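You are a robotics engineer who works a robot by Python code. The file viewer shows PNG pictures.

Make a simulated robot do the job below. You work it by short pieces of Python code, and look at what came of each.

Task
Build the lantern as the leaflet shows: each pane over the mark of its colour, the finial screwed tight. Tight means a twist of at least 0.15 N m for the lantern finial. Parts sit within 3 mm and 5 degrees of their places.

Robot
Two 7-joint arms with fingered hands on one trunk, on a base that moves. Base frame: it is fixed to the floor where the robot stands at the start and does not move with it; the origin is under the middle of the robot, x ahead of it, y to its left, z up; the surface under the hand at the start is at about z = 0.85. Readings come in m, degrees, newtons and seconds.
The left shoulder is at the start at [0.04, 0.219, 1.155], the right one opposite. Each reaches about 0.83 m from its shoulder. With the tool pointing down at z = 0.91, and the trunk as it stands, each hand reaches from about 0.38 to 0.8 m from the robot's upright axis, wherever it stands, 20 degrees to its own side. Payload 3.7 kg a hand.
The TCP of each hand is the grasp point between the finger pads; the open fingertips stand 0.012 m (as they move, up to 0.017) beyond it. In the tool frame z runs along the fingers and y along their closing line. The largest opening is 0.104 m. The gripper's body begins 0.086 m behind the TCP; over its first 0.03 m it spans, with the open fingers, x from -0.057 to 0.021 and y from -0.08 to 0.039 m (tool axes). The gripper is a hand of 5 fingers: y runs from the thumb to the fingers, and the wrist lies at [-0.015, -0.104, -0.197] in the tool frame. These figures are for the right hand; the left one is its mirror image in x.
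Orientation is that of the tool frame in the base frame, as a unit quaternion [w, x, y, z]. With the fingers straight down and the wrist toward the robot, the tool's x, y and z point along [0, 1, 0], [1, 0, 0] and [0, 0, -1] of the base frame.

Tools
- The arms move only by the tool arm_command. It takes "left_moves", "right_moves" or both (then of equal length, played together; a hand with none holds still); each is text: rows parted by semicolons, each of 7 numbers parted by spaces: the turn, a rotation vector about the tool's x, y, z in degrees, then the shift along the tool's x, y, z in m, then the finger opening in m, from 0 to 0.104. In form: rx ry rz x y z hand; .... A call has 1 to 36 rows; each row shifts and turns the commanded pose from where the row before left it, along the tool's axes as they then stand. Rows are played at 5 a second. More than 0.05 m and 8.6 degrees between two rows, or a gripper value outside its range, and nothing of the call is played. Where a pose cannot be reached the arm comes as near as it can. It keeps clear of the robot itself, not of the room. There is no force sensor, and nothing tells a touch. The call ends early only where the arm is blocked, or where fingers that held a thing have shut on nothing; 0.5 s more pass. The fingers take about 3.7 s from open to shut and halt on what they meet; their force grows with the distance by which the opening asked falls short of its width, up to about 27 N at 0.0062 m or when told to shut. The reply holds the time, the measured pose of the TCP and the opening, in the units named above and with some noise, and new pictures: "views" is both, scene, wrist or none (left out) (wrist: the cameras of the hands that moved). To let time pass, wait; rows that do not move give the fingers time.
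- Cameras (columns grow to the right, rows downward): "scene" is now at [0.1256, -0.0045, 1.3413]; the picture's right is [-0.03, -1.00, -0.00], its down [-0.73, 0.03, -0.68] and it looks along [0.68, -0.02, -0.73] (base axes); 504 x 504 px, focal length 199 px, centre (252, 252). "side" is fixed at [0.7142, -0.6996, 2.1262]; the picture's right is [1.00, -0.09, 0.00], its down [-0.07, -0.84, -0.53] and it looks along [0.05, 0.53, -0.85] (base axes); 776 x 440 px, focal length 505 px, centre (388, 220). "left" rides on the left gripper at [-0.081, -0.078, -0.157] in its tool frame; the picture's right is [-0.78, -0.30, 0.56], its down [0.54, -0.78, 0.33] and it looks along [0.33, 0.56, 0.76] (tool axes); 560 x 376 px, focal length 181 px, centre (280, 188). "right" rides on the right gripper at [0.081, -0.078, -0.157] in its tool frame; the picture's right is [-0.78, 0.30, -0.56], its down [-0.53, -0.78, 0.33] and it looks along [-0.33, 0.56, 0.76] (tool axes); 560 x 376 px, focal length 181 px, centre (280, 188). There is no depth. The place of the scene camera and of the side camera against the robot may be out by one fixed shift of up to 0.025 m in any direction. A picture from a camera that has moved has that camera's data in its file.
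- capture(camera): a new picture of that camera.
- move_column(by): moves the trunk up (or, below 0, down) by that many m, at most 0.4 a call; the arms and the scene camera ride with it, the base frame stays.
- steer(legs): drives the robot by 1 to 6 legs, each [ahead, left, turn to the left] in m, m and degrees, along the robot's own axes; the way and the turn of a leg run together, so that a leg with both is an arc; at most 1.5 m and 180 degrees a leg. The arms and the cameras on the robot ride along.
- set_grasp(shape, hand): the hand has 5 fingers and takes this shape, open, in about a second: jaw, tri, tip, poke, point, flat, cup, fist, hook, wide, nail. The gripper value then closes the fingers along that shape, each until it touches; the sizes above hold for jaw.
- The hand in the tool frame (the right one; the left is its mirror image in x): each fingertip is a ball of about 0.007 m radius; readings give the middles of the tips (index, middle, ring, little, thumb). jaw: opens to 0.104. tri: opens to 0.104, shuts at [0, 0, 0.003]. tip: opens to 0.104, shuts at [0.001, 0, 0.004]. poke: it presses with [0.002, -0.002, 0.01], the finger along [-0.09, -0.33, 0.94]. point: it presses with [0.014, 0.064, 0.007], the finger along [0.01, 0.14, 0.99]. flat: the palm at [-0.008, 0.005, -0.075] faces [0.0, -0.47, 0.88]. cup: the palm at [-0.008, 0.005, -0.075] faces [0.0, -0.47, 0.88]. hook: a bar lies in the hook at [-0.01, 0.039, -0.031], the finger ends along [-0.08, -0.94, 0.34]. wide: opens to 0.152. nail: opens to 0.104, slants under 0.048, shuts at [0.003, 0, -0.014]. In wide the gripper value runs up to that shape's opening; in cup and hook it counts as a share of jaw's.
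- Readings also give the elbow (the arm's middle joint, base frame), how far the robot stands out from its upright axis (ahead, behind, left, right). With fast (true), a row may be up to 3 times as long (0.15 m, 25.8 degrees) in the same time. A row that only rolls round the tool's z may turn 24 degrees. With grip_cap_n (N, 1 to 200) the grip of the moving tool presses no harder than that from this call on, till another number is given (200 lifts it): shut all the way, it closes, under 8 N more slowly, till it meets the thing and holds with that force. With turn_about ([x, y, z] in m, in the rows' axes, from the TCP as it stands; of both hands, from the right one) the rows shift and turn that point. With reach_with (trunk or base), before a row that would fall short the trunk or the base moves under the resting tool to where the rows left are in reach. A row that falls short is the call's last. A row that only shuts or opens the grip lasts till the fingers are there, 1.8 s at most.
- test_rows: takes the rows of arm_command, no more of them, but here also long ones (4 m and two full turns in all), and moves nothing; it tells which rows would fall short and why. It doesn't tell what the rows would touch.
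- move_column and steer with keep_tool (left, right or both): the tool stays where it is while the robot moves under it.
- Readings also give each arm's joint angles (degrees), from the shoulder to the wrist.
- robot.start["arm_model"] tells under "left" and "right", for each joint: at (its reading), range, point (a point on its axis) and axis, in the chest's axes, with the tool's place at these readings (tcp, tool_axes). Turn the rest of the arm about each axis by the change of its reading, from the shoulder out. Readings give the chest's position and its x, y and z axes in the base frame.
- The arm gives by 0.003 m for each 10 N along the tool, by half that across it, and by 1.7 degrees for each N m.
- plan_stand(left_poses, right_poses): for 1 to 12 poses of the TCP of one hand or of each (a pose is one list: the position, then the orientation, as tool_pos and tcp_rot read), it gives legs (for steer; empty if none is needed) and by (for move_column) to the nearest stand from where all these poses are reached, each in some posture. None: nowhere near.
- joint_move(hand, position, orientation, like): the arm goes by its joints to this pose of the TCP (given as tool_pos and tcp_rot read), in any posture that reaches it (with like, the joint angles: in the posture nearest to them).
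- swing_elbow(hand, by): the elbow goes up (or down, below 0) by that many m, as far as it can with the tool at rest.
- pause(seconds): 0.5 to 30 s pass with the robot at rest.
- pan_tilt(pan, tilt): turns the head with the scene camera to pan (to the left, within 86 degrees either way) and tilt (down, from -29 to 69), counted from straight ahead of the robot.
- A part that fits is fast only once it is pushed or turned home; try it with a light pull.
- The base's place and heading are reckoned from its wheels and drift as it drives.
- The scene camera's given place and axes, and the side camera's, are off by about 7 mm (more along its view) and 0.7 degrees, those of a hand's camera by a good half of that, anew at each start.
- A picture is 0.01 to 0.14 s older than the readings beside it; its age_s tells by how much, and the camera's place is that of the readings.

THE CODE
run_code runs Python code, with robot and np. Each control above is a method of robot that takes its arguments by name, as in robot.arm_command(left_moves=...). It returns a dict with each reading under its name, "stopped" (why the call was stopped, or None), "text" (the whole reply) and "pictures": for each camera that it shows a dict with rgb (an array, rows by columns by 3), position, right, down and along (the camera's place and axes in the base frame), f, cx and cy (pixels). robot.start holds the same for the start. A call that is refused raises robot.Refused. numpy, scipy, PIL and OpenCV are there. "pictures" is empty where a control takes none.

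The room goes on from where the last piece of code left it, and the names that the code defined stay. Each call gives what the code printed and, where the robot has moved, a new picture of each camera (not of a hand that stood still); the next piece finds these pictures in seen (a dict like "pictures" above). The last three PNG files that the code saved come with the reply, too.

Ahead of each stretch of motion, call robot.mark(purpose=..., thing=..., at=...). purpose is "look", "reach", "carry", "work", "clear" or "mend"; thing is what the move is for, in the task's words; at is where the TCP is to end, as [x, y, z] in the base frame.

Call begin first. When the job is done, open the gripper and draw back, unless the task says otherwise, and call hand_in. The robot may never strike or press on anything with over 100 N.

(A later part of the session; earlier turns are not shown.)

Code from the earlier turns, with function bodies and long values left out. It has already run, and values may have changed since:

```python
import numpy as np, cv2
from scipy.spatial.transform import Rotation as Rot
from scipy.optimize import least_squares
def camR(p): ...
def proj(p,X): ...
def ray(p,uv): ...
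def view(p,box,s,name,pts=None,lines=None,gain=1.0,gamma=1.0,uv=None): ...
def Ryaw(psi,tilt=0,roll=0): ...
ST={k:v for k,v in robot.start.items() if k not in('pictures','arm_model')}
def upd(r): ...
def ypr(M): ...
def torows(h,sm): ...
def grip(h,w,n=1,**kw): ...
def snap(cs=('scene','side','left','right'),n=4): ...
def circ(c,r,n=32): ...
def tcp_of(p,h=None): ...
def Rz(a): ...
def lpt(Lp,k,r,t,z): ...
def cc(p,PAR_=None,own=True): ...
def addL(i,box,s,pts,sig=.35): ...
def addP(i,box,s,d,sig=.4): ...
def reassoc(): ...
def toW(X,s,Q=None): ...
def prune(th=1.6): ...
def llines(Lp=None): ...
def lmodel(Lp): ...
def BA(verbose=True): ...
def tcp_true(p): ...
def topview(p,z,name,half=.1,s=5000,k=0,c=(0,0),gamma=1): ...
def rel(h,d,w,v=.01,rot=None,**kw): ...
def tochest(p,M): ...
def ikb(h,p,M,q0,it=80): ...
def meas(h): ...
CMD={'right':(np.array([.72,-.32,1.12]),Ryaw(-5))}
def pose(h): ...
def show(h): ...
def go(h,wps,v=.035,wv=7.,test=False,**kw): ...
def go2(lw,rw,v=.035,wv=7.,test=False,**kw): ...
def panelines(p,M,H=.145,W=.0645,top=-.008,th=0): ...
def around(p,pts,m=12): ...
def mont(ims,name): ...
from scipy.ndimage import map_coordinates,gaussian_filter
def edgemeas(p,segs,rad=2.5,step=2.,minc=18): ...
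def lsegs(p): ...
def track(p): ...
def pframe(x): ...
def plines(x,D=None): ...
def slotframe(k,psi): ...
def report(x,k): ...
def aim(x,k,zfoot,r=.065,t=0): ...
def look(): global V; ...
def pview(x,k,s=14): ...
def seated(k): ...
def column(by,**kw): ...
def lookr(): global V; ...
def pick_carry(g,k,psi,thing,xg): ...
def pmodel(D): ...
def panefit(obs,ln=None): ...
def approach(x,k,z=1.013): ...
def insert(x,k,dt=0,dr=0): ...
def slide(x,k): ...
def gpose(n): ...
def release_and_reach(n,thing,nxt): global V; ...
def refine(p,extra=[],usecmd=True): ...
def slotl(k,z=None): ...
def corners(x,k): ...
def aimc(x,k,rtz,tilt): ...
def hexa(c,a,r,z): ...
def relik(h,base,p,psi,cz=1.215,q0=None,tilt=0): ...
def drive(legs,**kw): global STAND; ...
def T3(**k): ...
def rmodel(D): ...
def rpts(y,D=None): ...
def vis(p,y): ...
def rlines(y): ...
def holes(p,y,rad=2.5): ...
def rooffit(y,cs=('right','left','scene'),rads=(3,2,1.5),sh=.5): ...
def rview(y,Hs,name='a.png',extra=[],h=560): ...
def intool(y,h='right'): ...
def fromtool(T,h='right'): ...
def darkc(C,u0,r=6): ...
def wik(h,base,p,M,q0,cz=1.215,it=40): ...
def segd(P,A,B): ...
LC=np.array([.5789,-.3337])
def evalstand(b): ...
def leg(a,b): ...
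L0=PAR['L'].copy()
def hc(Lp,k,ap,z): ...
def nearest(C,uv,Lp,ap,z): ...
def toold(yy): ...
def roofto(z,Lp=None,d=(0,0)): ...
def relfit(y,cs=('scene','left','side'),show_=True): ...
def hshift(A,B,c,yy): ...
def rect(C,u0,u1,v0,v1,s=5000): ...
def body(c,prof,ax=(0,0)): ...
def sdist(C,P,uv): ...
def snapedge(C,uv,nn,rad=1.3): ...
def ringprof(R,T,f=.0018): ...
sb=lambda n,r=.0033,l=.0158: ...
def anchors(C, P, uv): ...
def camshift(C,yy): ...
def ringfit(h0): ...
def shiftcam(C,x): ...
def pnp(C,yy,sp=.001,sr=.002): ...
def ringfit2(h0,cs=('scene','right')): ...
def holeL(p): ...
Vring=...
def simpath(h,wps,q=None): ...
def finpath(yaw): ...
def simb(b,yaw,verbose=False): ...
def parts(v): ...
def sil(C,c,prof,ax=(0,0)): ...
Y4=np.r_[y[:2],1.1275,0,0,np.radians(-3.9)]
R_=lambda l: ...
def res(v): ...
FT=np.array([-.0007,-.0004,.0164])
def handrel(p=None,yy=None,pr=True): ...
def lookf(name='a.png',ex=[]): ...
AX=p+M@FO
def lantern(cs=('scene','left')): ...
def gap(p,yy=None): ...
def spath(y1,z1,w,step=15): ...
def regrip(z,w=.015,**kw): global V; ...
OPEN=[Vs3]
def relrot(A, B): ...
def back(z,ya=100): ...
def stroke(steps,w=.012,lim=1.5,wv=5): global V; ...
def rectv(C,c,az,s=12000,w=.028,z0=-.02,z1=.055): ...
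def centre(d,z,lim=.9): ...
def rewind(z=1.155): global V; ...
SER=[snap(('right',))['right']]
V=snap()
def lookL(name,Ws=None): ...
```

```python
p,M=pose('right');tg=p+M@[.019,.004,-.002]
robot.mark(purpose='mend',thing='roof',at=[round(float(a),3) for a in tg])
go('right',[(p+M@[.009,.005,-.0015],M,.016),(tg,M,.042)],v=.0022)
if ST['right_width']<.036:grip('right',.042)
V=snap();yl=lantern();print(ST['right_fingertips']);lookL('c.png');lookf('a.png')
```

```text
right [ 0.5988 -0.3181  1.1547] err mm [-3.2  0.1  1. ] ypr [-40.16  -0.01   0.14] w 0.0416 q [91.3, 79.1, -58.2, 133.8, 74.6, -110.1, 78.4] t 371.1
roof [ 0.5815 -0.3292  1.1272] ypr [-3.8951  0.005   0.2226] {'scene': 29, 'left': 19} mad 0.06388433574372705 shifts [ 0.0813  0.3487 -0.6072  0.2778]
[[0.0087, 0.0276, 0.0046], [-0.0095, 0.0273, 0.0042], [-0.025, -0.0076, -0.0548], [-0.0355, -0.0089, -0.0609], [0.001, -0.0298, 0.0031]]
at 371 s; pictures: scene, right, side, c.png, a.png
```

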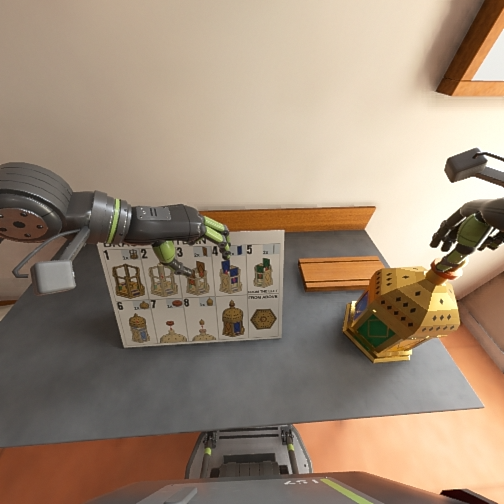

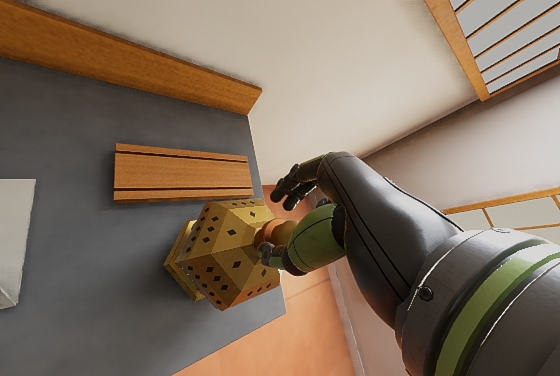

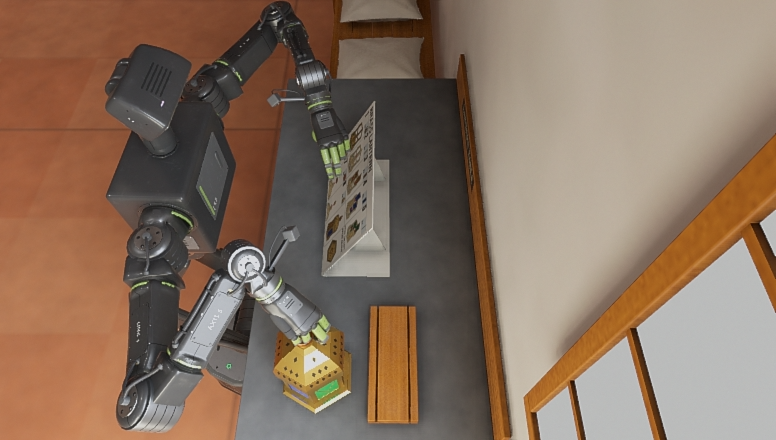

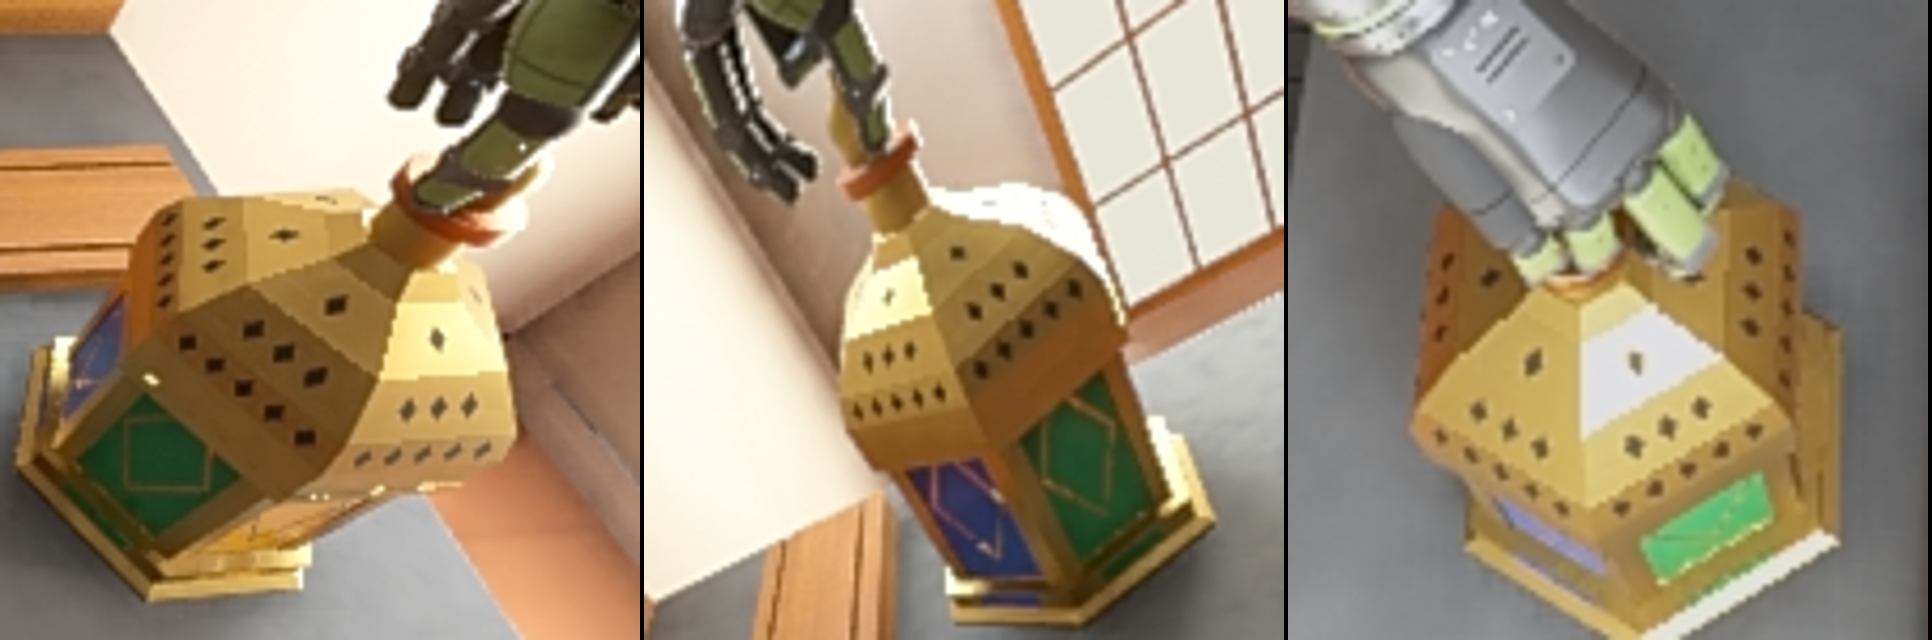

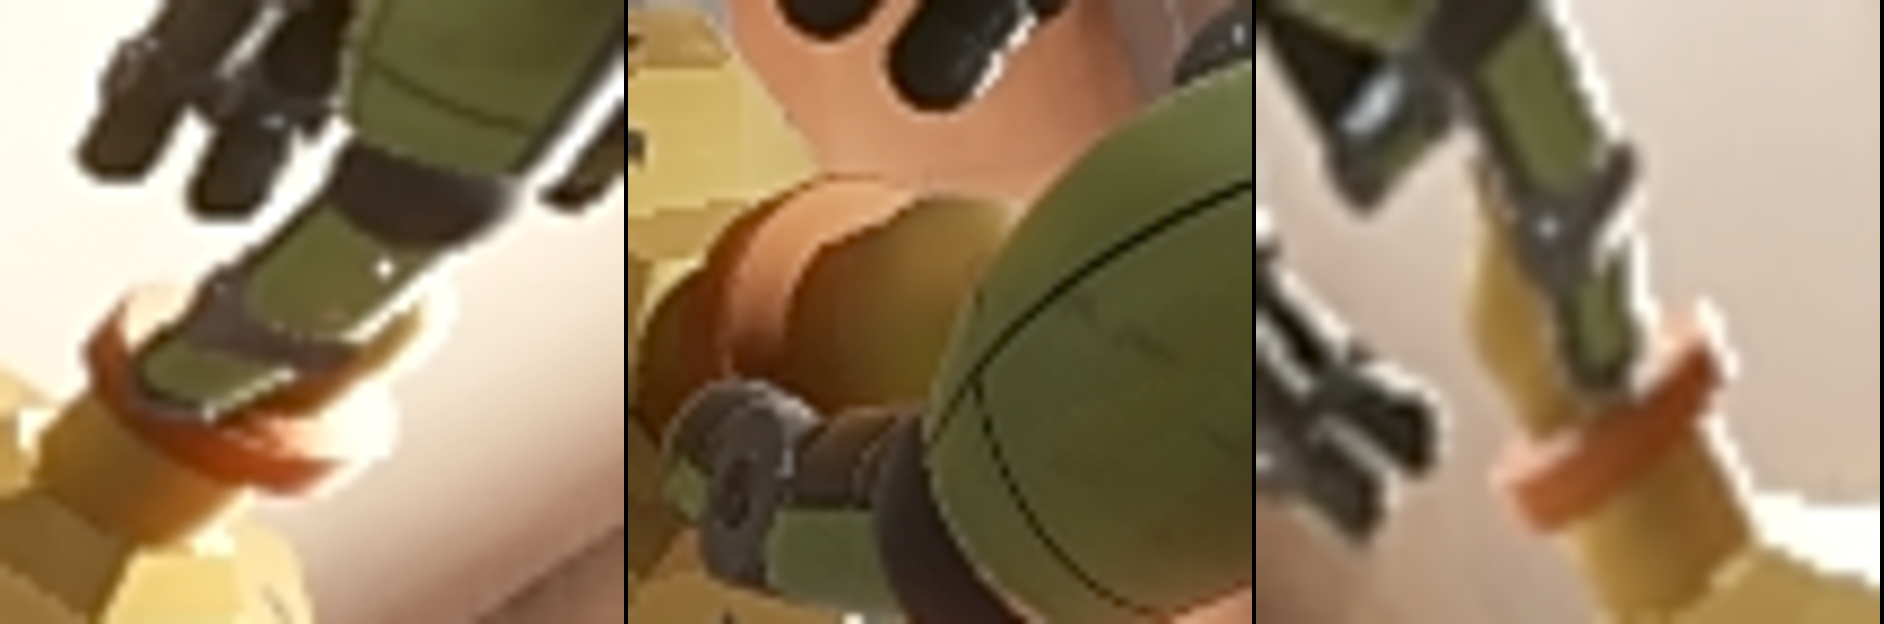

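```python
o=[];ps_=[]
for i in range(12):
    r=robot.capture(camera='right');p=r['pictures']['right'];ps_.append(p);pt,Mt=tcp_of(p,'right');o.append(np.r_[pt*1e3,ypr(Mt),r.get('time',0)])
o=np.array(o);print(o.mean(0),o.std(0));print(r.keys())
for q in SER:print(np.round(ypr(tcp_of(q)[1]),2),q['st']['right_fingertips'][4])
```

```text
[ 597.9229 -318.1914 1153.921   -40.1606   -0.0148    0.1408    0.    ] [0. 0. 0. 0. 0. 0. 0.]
dict_keys(['stopped', 'text', 'taken', 'pictures'])
[99.76 -0.13  0.12] [0.0, -0.0175, 0.0028]
[71.97 -0.12  0.14] [-0.0003, -0.0188, 0.0036]
[47.93 -0.3   0.09] [0.0001, -0.0189, 0.002]
[25.83 -0.53  0.12] [-0.0009, -0.0178, 0.0018]
[3.86 0.11 0.08] [-0.0011, -0.0189, 0.0018]
[-17.87  -0.47   0.28] [-0.0021, -0.0188, 0.0026]
[-40.41  -0.29   0.23] [0.0103, 0.0001, -0.0027]
at 371 s; pictures: none, as the robot has not moved
```

```python
Y4[:2]=yl[:2];Y4[5]=yl[5]
robot.mark(purpose='work',thing='finial',at=[.5815,-.330,1.155])
e=.5*(meas('right')[0]+tcp_of(V['right'])[0])-CMD['right'][0];p,M=pose('right');CMD['right']=(p+[-.0037,0,.0008],M);print(e)
FO=np.array([.0001,-.0006,0]);AX=np.array([.5815,-.3293,0]);CO={100:np.array([0,-.0008,0]),-50:np.array([0,.0004,0])}
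p,M=pose('right')
go('right',[(np.r_[AX[:2],1.156]-Ryaw(-22)@FO,Ryaw(-22),.042,.005),(np.r_[AX[:2],1.156]-Ryaw(10)@FO,Ryaw(10),.042)],wv=6)
V=snap();yl=lantern();Y4[:2]=yl[:2];Y4[5]=yl[5];d=handrel();print('gap',gap(V['right']))
def intl(d): return np.round(FT[:2]*1e3-(pose('right')[1].T@d)[:2],2)
print('finial in tool',intl(d));lookf('b.png')
```

```text
[-0.0036  0.      0.0006]
right [ 0.5826 -0.3302  1.1571] err mm [ 0.4 -0.9  1.1] ypr [9.85 0.03 0.11] w 0.0416 q [88.0, 97.0, -57.7, 125.6, 99.0, -78.5, 15.5] t 373.6
roof [ 0.5816 -0.3294  1.1272] ypr [-3.7908 -0.073   0.33  ] {'scene': 29, 'left': 18} mad 0.06902367401152532 shifts [ 0.1102  0.4333 -0.5081  0.291 ]
finial foot - ring top mm [ 0.1  -1.14  2.09] yaw [9.79 0.04 0.13] 24 [-0.3  0.2  0.5  0.4  0.3 -1. ]
gap 0.18
finial in tool [ 0.44 -0.3 ]
at 374 s; pictures: scene, right, side, b.png
```

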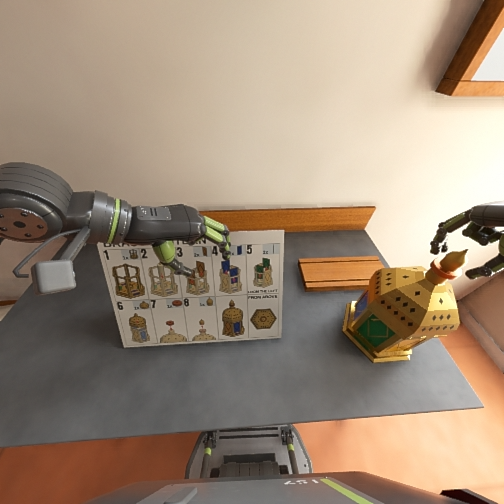

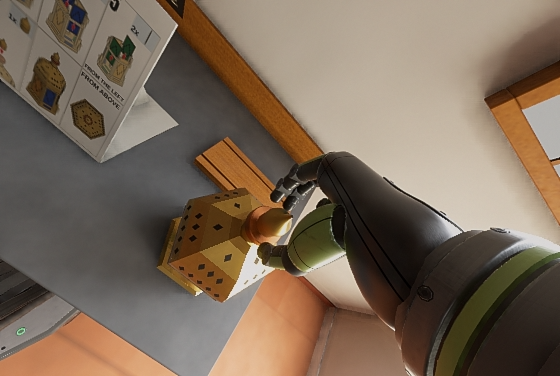

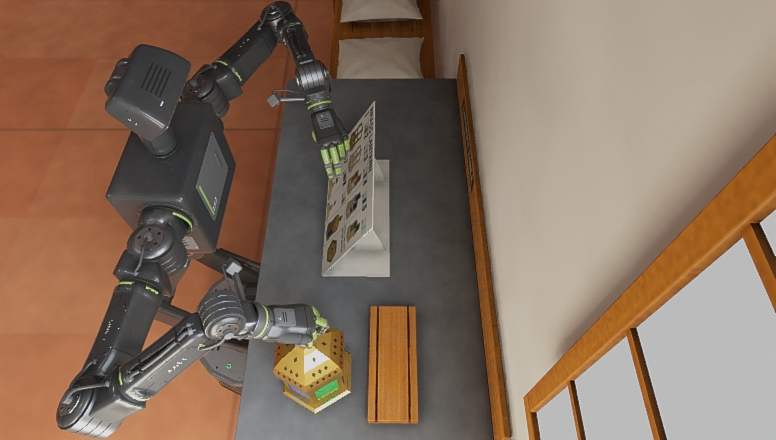

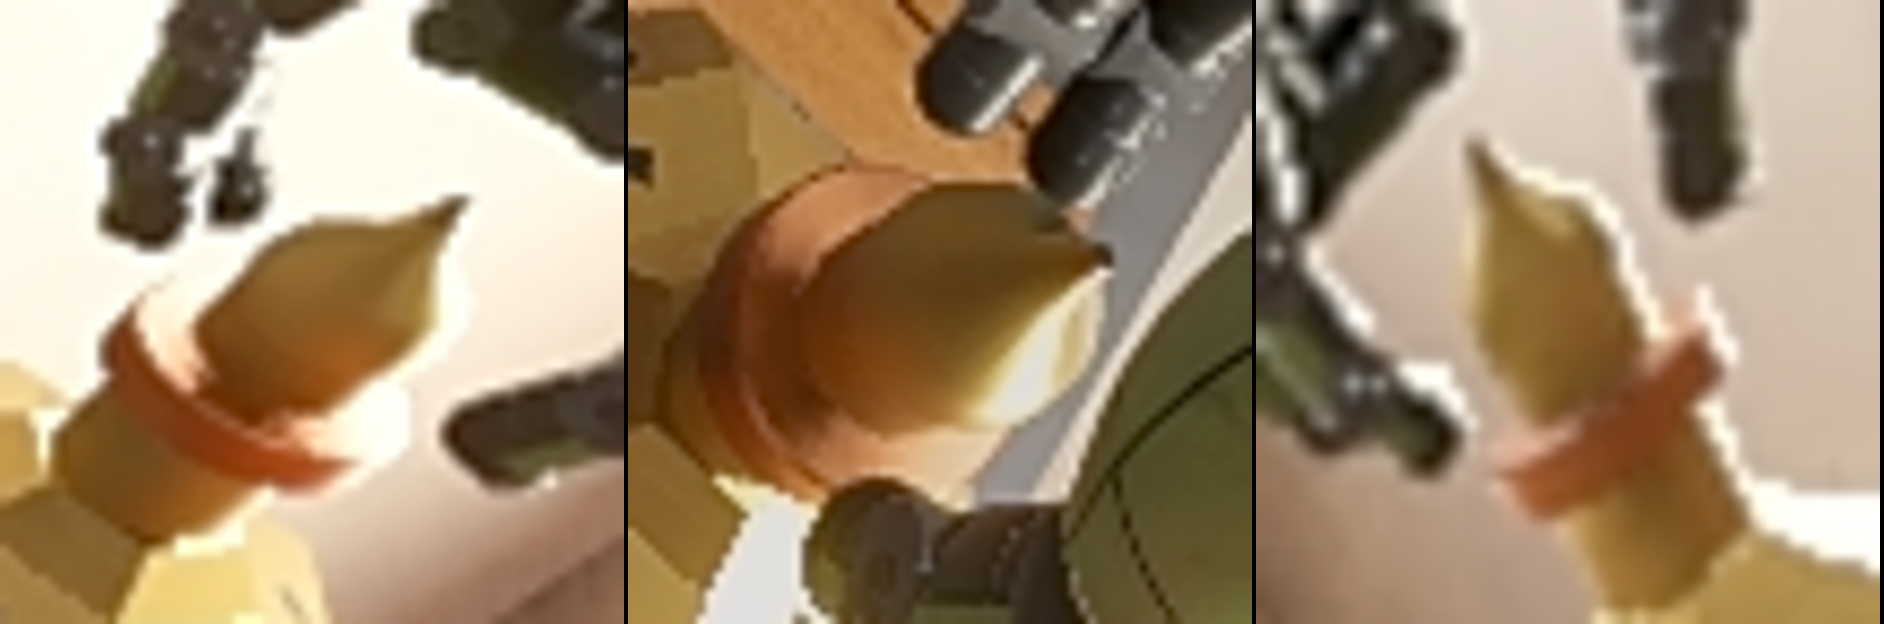

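```python
grip('right',.015,grip_cap_n=27)
SER=[snap(('right',))['right']];print('in tool',intl(handrel(SER[0])))
def twist(a,dz,w=.015,wv=3):
    global V
    p,M=pose('right');go('right',[(p+[0,0,dz],Rz(-a*.2)@M,w,.002),(p+[0,0,dz],Rz(-a)@M,w)],wv=wv)
    V=snap(('scene','left','right'));SER.append(V['right']);yl=lantern();yy=Y4.copy();yy[:2]=yl[:2];yy[5]=yl[5];d=handrel(yy=yy)
    print('LAG',round(ypr(meas('right')[1])[0]-ypr(CMD['right'][1])[0]+.15,2),'in tool',intl(d),ST['right_fingertips'][:2],ST['right_fingertips'][4])
twist(8,-.0028)
mont([view(q,(245,170,325,275),6,None,gamma=.7) for q in SER],'c.png')
```

```text
right [ 0.583  -0.3301  1.1568] err mm [ 0.9 -0.8  0.8] ypr [ 9.7  -0.02  0.17] w 0.0189 q [88.0, 97.0, -57.8, 125.6, 98.9, -78.4, 15.7] t 374.9
[[0.0085, 0.0164, 0.0041], [-0.0078, 0.0166, 0.0046], [-0.0258, -0.0075, -0.0617], [-0.0362, -0.0084, -0.0667], [0.0, -0.0188, 0.0032]]
finial foot - ring top mm [ 0.65 -1.08  1.51] yaw [9.6  0.01 0.18] 23 [-0.1  0.3  0.3  0.1  0.6 -1.7]
in tool [ 0.48 -0.85]
right [ 0.5828 -0.3289  1.1562] err mm [0.7 0.4 3. ] ypr [ 2.08 -0.32  0.08] w 0.0197 q [87.4, 96.9, -56.8, 128.4, 94.1, -79.6, 25.6] t 376.6
roof [ 0.5813 -0.3288  1.1273] ypr [-3.7332 -0.1661  0.1036] {'scene': 29, 'left': 18} mad 0.05227721131211361 shifts [ 0.1245  0.3073 -0.1982  0.1214]
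finial foot - ring top mm [0.45 0.26 0.41] yaw [ 2.04 -0.31  0.16] 29 [-0.2  0.9 -0.8  1.4  0.2 -0.7]
LAG 0.23 in tool [-0.94 -0.86] [[0.0088, 0.015, 0.0044], [-0.0084, 0.0166, 0.0046]] [-0.0024, -0.0188, 0.002]
at 377 s; pictures: scene, right, side, c.png
```

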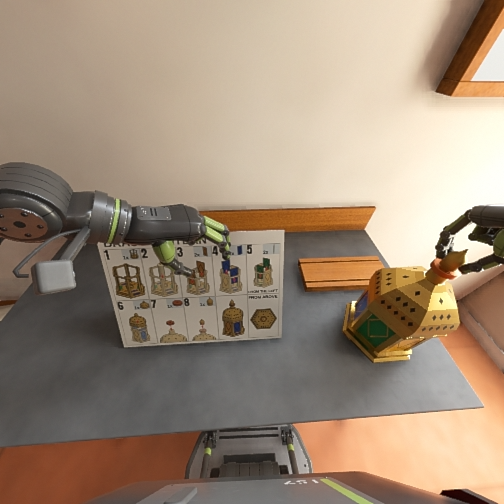

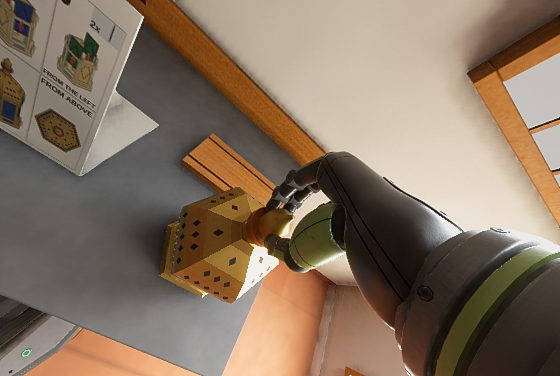

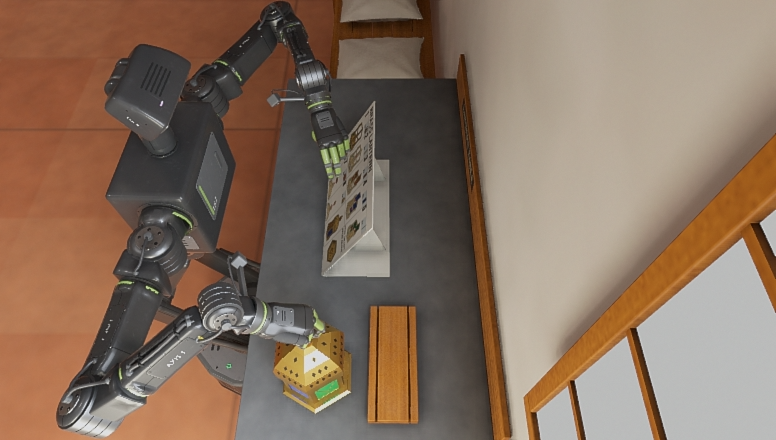

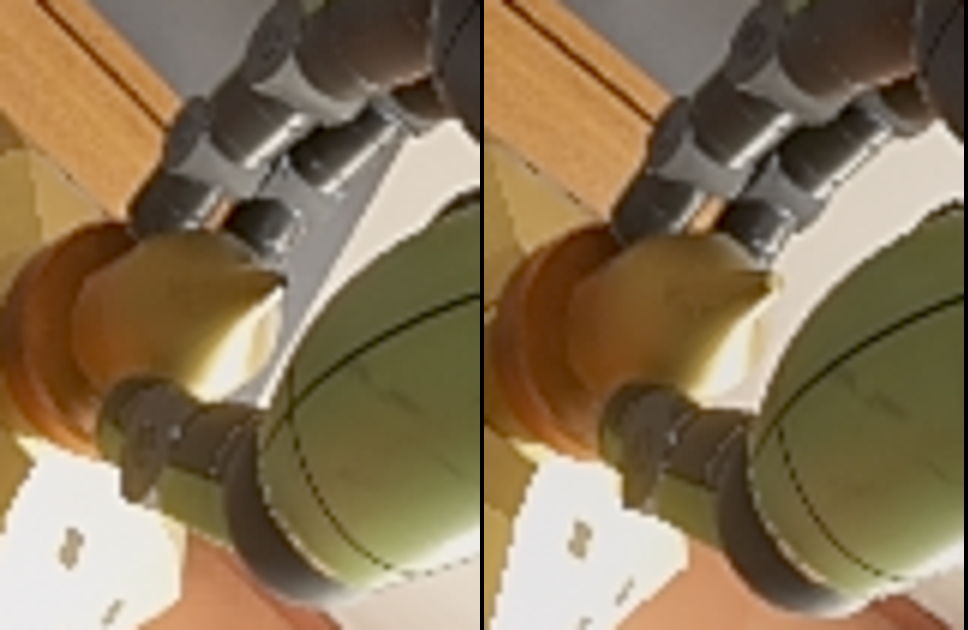

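```python
LN=np.cross(np.array([.032,.418,0]),np.array([.149,-.013,.263]));LN/=np.linalg.norm(LN);LO=np.array([.594,-.057,.855])
def depthpts(C,uv):
    X=[];K=[]
    for u in uv:
        o,r=ray(C,u);r=r/np.linalg.norm(r);t=[(2.6,'far')]
        nw=np.array([np.cos(np.radians(-4)),np.sin(np.radians(-4)),0])
        if r@nw>0:t.append(((np.array([1.08,-.2,0])-o)@nw/(r@nw),'wall'))
        if r[2]<0:
            t.append((-o[2]/r[2],'floor'));k=(.852-o[2])/r[2];q=o+k*r
            if .39<q[0]<1.03 and -.56<q[1]<.8:t.append((k,'table'))
        k=(LO-o)@LN/(r@LN);q=o+k*r
        if k>0 and q[1]>-.075 and .85<q[2]<1.125:t.append((k,'leaf'))
        k,n=min(t);X.append(o+r*k);K.append(n)
    return np.array(X),np.array(K)
def relrot2(A,B):
    a,b=[cv2.cvtColor(p['rgb'].astype(np.uint8),cv2.COLOR_RGB2GRAY).astype(np.float32) for p in(A,B)];Ca,Cb=cc(A),cc(B)
    m=np.full(a.shape,255,np.uint8);cv2.fillPoly(m,[np.array([(145,180),(310,140),(370,150),(470,215),(560,230),(560,376),(380,376),(330,290),(145,315)])],0)
    p0=cv2.goodFeaturesToTrack(a,250,.004,7,mask=m)[:,0]+.5;X,K=depthpts(Ca,p0);P=[];Q=[];kk=[]
    g=np.mgrid[-8:9,-8:9][::-1].reshape(2,-1).T
    for u,x,k in zip(p0,X,K):
        if k=='floor' and x[1]>-.45:continue
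        x3,k3=depthpts(Ca,u+np.array([[0,0],[1,0],[0,1]]));q=proj(Cb,x3);J=(q[1:]-q[0]).T
        if len(set(k3))>1 or min(*u,*q[0])<11 or max(u[0],q[0,0])>549 or max(u[1],q[0,1])>365 or not m[int(q[0,1]),int(q[0,0])]:continue
        sm=lambda im,c:(lambda v:(v-v.mean())/(v.std()+1e-6))(map_coordinates(im,[c[:,1]-.5,c[:,0]-.5],order=1))
        T=sm(a,u+g);s=least_squares(lambda d:sm(b,q[0]+d+g@J.T)-T,[0.,0.],diff_step=None,jac=lambda d:np.stack([(sm(b,q[0]+d+e+g@J.T)-sm(b,q[0]+d-e+g@J.T))/.6 for e in(np.array([.3,0]),np.array([0,.3]))],1))
        if np.mean(s.fun**2)<.12:P.append(x);Q.append(q[0]+s.x);kk.append(k)
    s=least_squares(lambda x:np.r_[(proj(shiftcam(Cb,x),np.array(P))-Q).ravel()/.12,x[:3]/.002],np.zeros(6),x_scale=.001,loss='cauchy')
    R_=camR(shiftcam(Cb,s.x)).T@camR(Ca)
    return np.round(Rot.from_matrix(R_).as_rotvec(degrees=True),3),np.round((Cb['position']+s.x[:3]-Ca['position'])*1e3,2),{str(k):kk.count(k) for k in set(kk)}
print(relrot2(SER[0],SER[1]))
def twist(a,dz,dx=0,w=.015,wv=3):
    global V
    p,M=pose('right');go('right',[(p+[0,0,dz]+M@[dx,0,0],Rz(-a)@M,w)],wv=wv)
    V=snap(('scene','left','right'));SER.append(V['right']);yl=lantern();yy=Y4.copy();yy[:2]=yl[:2];yy[5]=yl[5];d=handrel(yy=yy)
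    print('LAG',round(ypr(meas('right')[1])[0]-ypr(CMD['right'][1])[0]+.15,2),'in tool',intl(d),ST['right_fingertips'][:2],ST['right_fingertips'][4])
    print('turned by pictures',relrot2(SER[-2],SER[-1]))
twist(7,-.0005,.0003)
mont([view(q,(245,170,325,275),6,None,gamma=.7) for q in SER],'a.png')
```

```text
(array([ 0.092, -0.386, -7.49 ]), array([ 8.23, 11.98, -1.91]), {'table': 25, 'floor': 1, 'wall': 42, 'leaf': 83})
right [ 0.5826 -0.3291  1.1552] err mm [ 0.5 -0.1  2.5] ypr [-4.85 -0.21  0.19] w 0.0187 q [87.0, 95.8, -55.7, 130.3, 90.1, -82.6, 34.4] t 377.9
roof [ 0.581  -0.3288  1.1273] ypr [-4.0208 -0.1413  0.2435] {'scene': 29, 'left': 18} mad 0.059661234914503376 shifts [ 0.0962  0.272  -0.2145  0.177 ]
finial foot - ring top mm [ 0.16 -0.43  0.1 ] yaw [-4.86 -0.22  0.21] 32 [-0.3  0.2  0.4  0.3 -0.2 -0.2]
LAG 0.3 in tool [-0.29 -0.59] [[0.0088, 0.015, 0.0044], [-0.0084, 0.0166, 0.0046]] [-0.0024, -0.0188, 0.002]
turned by pictures (array([-0.049,  0.23 , -6.795]), array([10.98,  8.88, -0.05]), {'table': 28, 'floor': 2, 'wall': 48, 'leaf': 70})
at 378 s; pictures: scene, right, side, a.png
```

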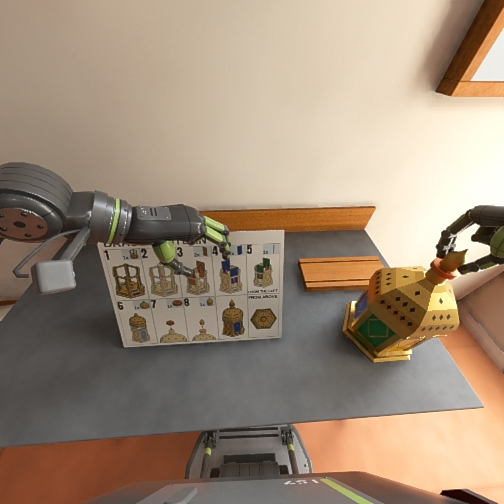

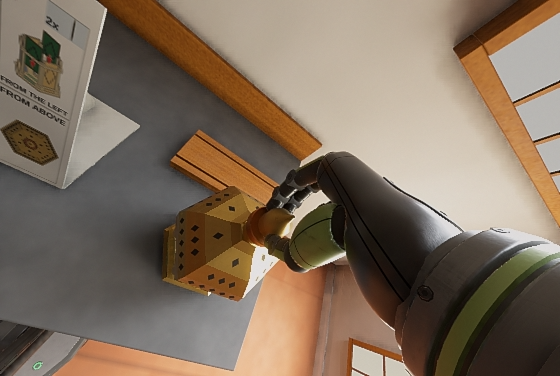

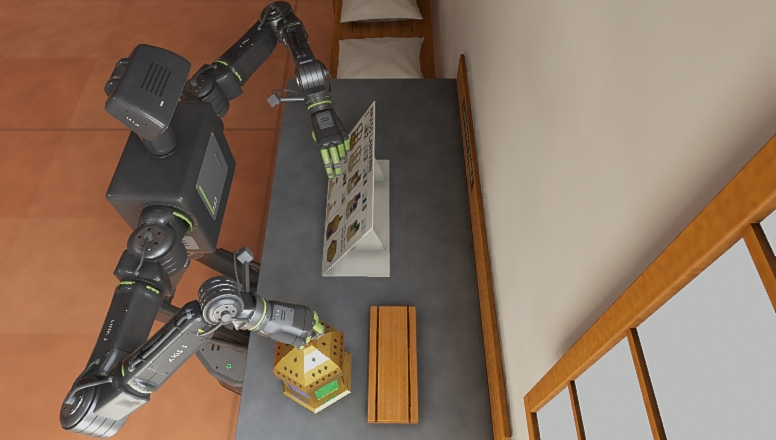

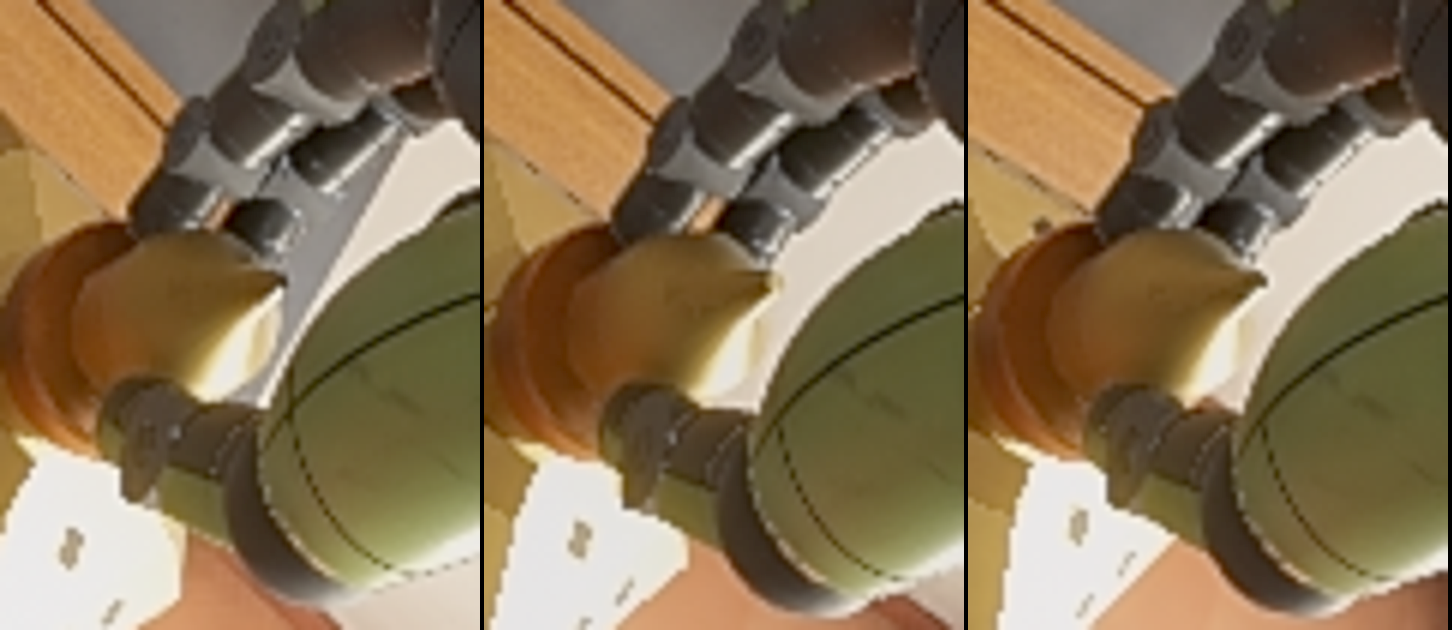

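```python
twist(7,0,0)
yy=Y4.copy();yl=lantern();yy[:2]=yl[:2];yy[5]=yl[5];x=intl(handrel(yy=yy,pr=False))[0]
if x>-1.3 and ST['right_fingertips'][4][0]>-.0042 and ypr(meas('right')[1])[0]-ypr(CMD['right'][1])[0]<.4:
    twist(7,0,float(np.clip((x+.3)*1e-3,-.0007,.0003)))
mont([view(q,(245,170,325,275),4.8,None,gamma=.7) for q in SER],'b.png')
```

```text
right [ 0.5831 -0.3281  1.1543] err mm [1.  0.9 1.6] ypr [-11.85  -0.02   0.06] w 0.0193 q [86.6, 94.2, -54.7, 132.3, 86.2, -86.7, 43.6] t 379.1
roof [ 0.5803 -0.3287  1.1272] ypr [-5.2801 -0.1772  0.2844] {'scene': 29, 'left': 18} mad 0.06411635439990637 shifts [ 0.1587  0.2445 -0.2034  0.1678]
finial foot - ring top mm [ 0.72  0.36 -1.42] yaw [-11.9   -0.     0.05] 31 [-1.4 -0.   0.7 -0.1  0.2 -0.9]
LAG 0.3 in tool [-1.2  -1.03] [[0.009, 0.0145, 0.0044], [-0.0093, 0.0162, 0.0031]] [0.0016, -0.019, 0.0025]
turned by pictures (array([-0.232,  0.298, -6.882]), array([12.29,  9.14, -0.95]), {'table': 41, 'floor': 2, 'wall': 53, 'leaf': 41})
roof [ 0.5803 -0.3287  1.1272] ypr [-5.2801 -0.1772  0.2844] {'scene': 29, 'left': 18} mad 0.06411635439990637 shifts [ 0.1587  0.2445 -0.2034  0.1678]
right [ 0.5827 -0.3275  1.154 ] err mm [0.7 2.1 1.3] ypr [-18.63   0.04   0.2 ] w 0.0189 q [86.4, 92.5, -53.9, 133.6, 83.1, -90.8, 51.8] t 380.1
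roof [ 0.5809 -0.3297  1.1269] ypr [-5.4169  0.0758  0.2877] {'scene': 29, 'left': 18} mad 0.08153368987638047 shifts [-0.0202  0.432  -0.6068  0.7585]
finial foot - ring top mm [ 0.86  0.66 -1.53] yaw [-18.8    0.03   0.18] 29 [ 0.7 -1.6  0.7 -0.5 -0.1 -2.9]
LAG 0.52 in tool [-1.61 -1.  ] [[0.009, 0.0145, 0.0044], [-0.0093, 0.0162, 0.0031]] [0.0012, -0.0189, 0.0026]
turned by pictures (array([ 0.233,  0.032, -6.678]), array([12.12,  5.09,  0.55]), {'table': 33, 'wall': 80, 'leaf': 18})
at 380 s; pictures: scene, right, side, b.png
```

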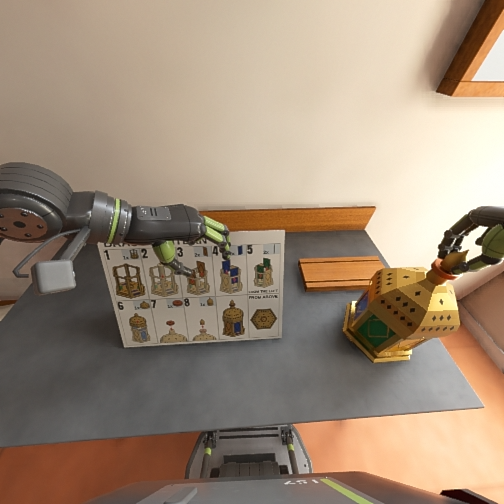

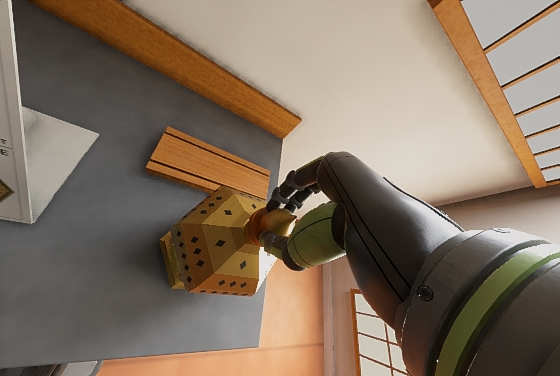

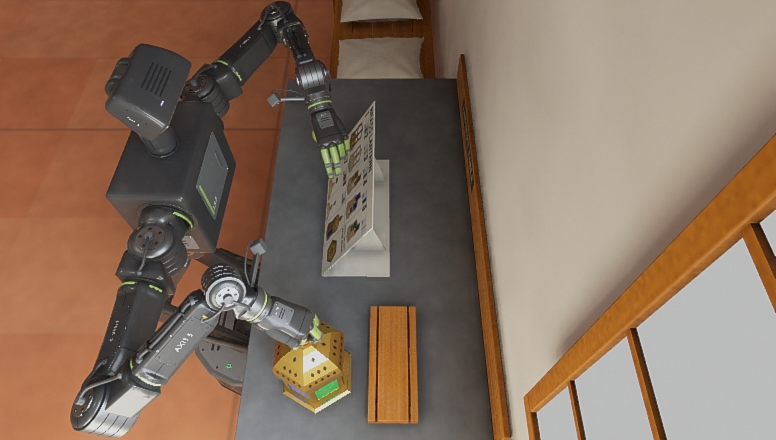

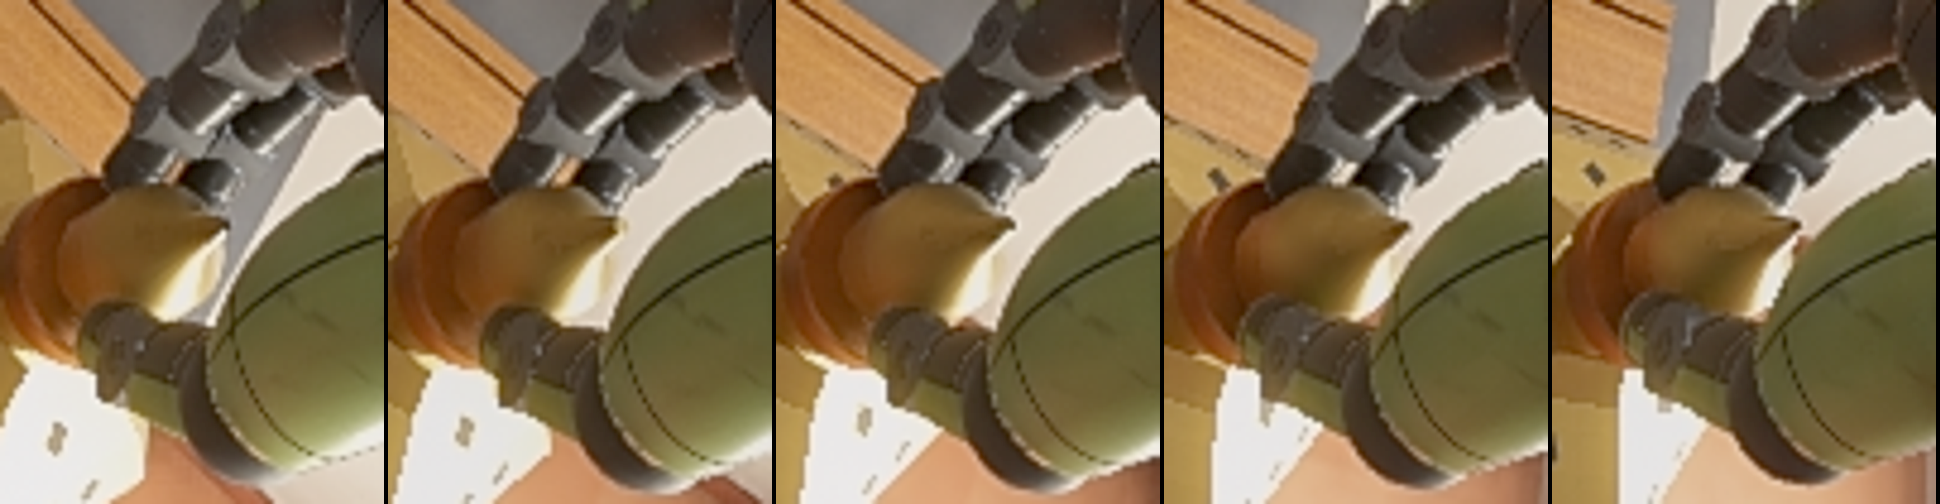

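```python
A=SER[-1]
robot.mark(purpose='clear',thing='finial',at=[.60,-.50,1.22])
grip('right',.046)
V=snap();B=V['right'];print(relrot2(A,B),relrot(A,B));yl=lantern();yy=Y4.copy();yy[:2]=yl[:2];yy[5]=yl[5];print('gap',gap(B,yy));lookL('c.png');lookf('a.png')
```

```text
right [ 0.5823 -0.3306  1.1532] err mm [ 0.4 -0.9  0.5] ypr [-19.    -0.     0.12] w 0.0468 q [86.4, 92.4, -53.9, 133.5, 82.9, -91.1, 52.1] t 381.6
[[0.0076, 0.0298, 0.004], [-0.0089, 0.0301, 0.0045], [-0.0248, -0.0059, -0.0558], [-0.0369, -0.008, -0.0631], [-0.0005, -0.0312, 0.0032]]
(array([ 0.017,  0.005, -0.427]), array([ 0.66, -1.51, -0.18]), {'leaf': 12, 'table': 47, 'floor': 11, 'wall': 113}) ('shift mm', array([ 0.69, -1.32, -0.03]), 'turn deg', array([ 0.026,  0.02 , -0.449]), 86)
roof [ 0.5808 -0.3298  1.1269] ypr [-5.3612 -0.0939  0.2358] {'scene': 29, 'left': 18} mad 0.07233107974551503 shifts [-0.0701  0.4859 -0.3761  1.0088]
gap -0.81
at 382 s; pictures: scene, right, side, c.png, a.png
```

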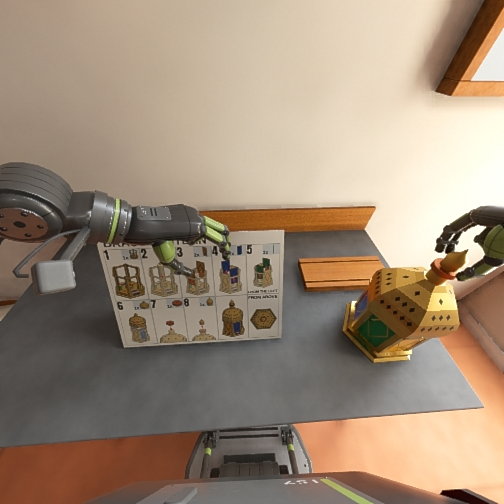

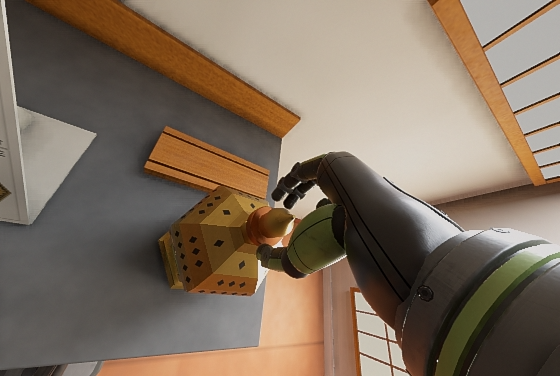

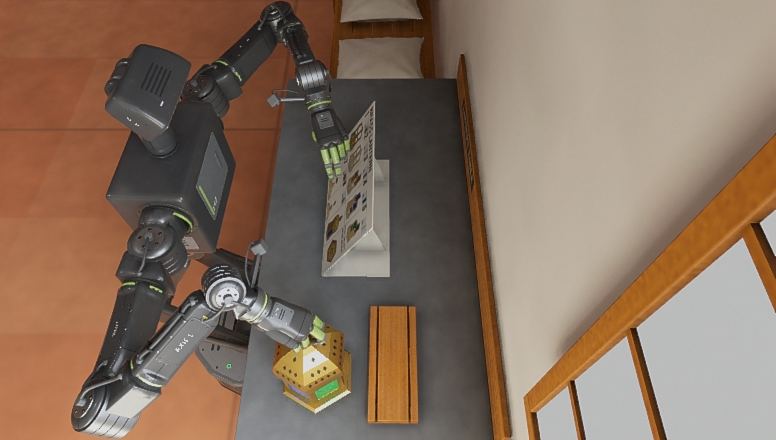

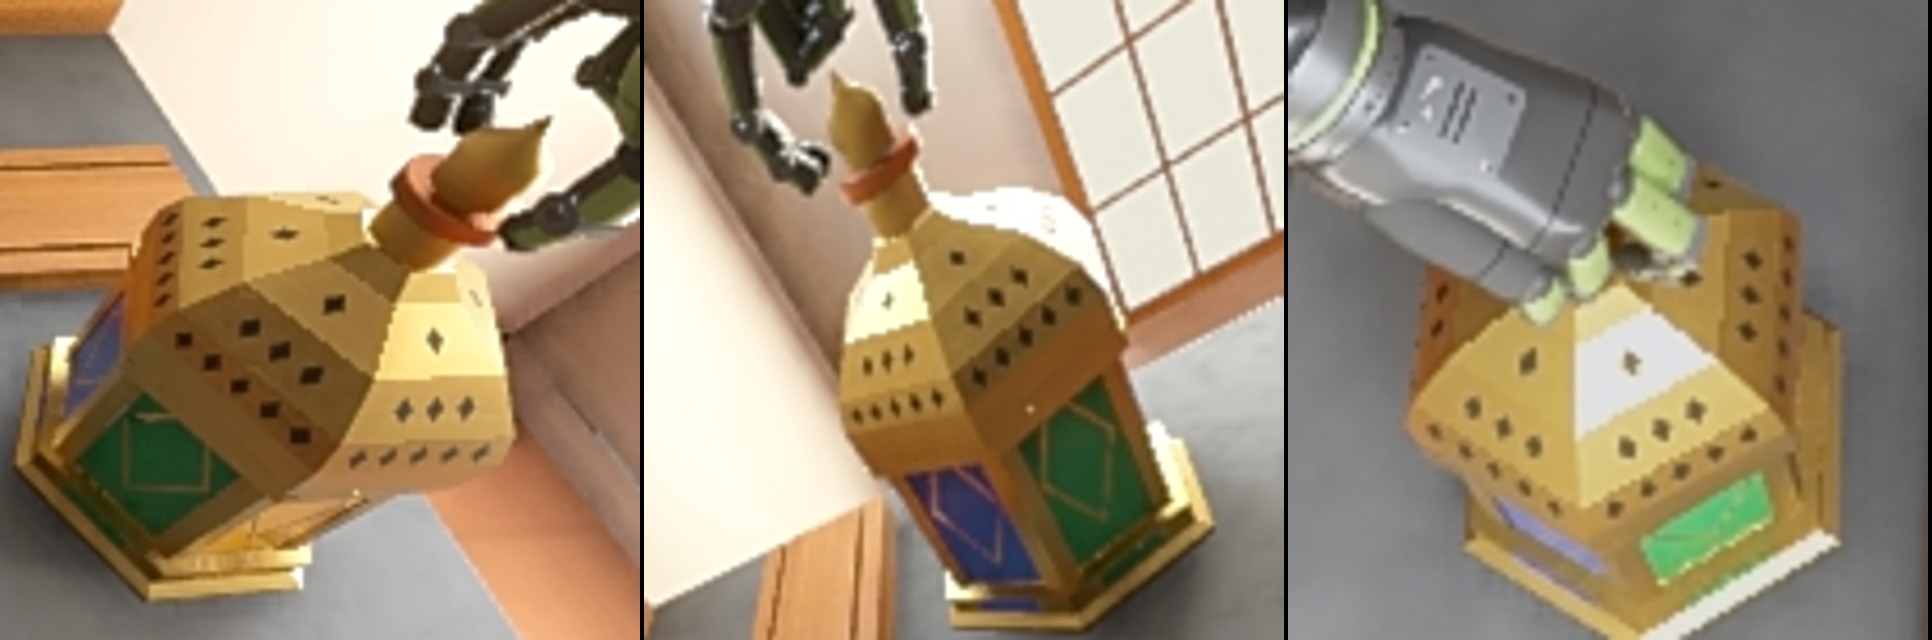

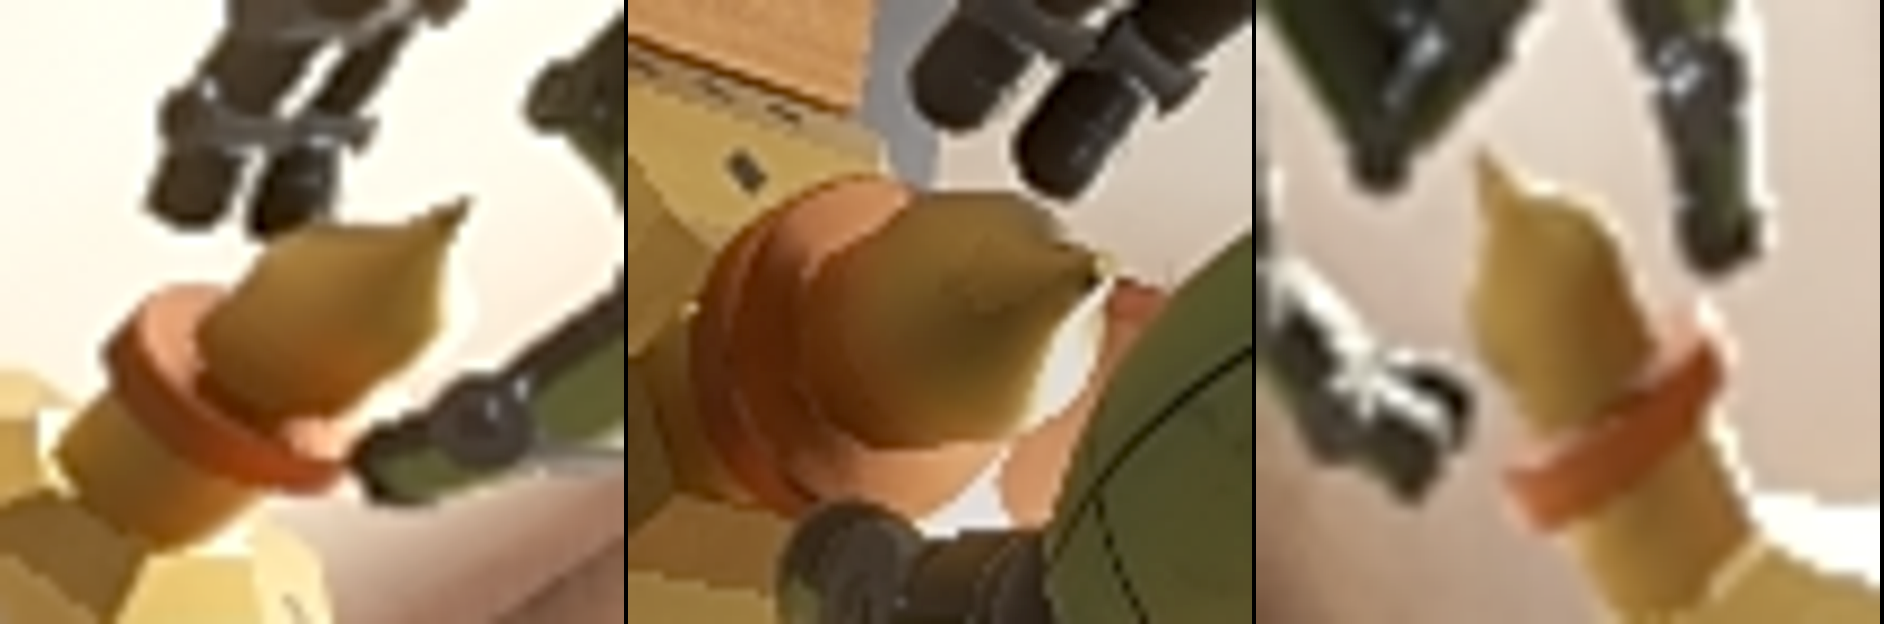

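```python
p,M=pose('right')
rw=[(p+[0,0,.062],Ryaw(-8),.056,.014),((.59,-.40,1.225),Ryaw(15),.06),((.60,-.50,1.22),Ryaw(40),.06)]
t=go('right',rw,v=.025,test=True);print(t)
if t.startswith('every'):go('right',rw,v=.025)
V=snap();yl=lantern();lookL('b.png')
# roof against the frame, in the fixed camera; and the whole table against the start
Cd=cc(V['side']);yo=np.r_[L0[:2],1.127,0,0,np.radians(L0[2])]
def sidefit(C):
    y_=yo.copy()
    for rad in(2.5,1.5):
        h=holes(C,y_,rad);f=lambda v:np.r_[v[:2],1.127,0,0,v[2]]
        s=least_squares(lambda v:(proj(C,rpts(f(v))[[a[0] for a in h]])-[a[1] for a in h]).ravel(),y_[[0,1,5]],x_scale=[.001,.001,.01],loss='soft_l1',f_scale=.3);y_=f(s.x)
    return np.round((y_[:2]-L0[:2])*1e3,1),round(np.degrees(y_[5])-L0[2],2),len(h)
print('roof - frame (mm, deg): now',sidefit(Cd),'when set down',sidefit(cc(Vring['side'])))
s0=robot.start['pictures']['side']['rgb']
mont([cv2.resize(np.ascontiguousarray(a[60:440,230:500]),None,fx=3,fy=3,interpolation=cv2.INTER_CUBIC) for a in(s0,V['side']['rgb'])],'c.png')
```

```text
every row is in reach
right fingertips at the last pose, as now bent (base frame): [[0.618, -0.475, 1.216], [0.629, -0.488, 1.216], [0.611, -0.524, 1.276], [0.618, -0.534, 1.283], [0.576, -0.52, 1.217]]
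right [ 0.5985 -0.4996  1.2208] err mm [-1.5  0.4  0.8] ypr [39.78 -0.17  0.01] w 0.0593 q [98.4, 80.9, -56.7, 68.8, 108.1, -106.9, -46.9] t 384.9
roof [ 0.5806 -0.3298  1.127 ] ypr [-5.366  -0.0188  0.3655] {'scene': 29, 'left': 18} mad 0.07178233633709397 shifts [-0.0543  0.4311 -0.4512  1.0784]
roof - frame (mm, deg): now (array([-1.3,  1. ]), np.float64(-1.01), 36) when set down (array([-0.3,  0.7]), np.float64(0.33), 38)
at 385 s; pictures: scene, right, side, b.png, c.png
```

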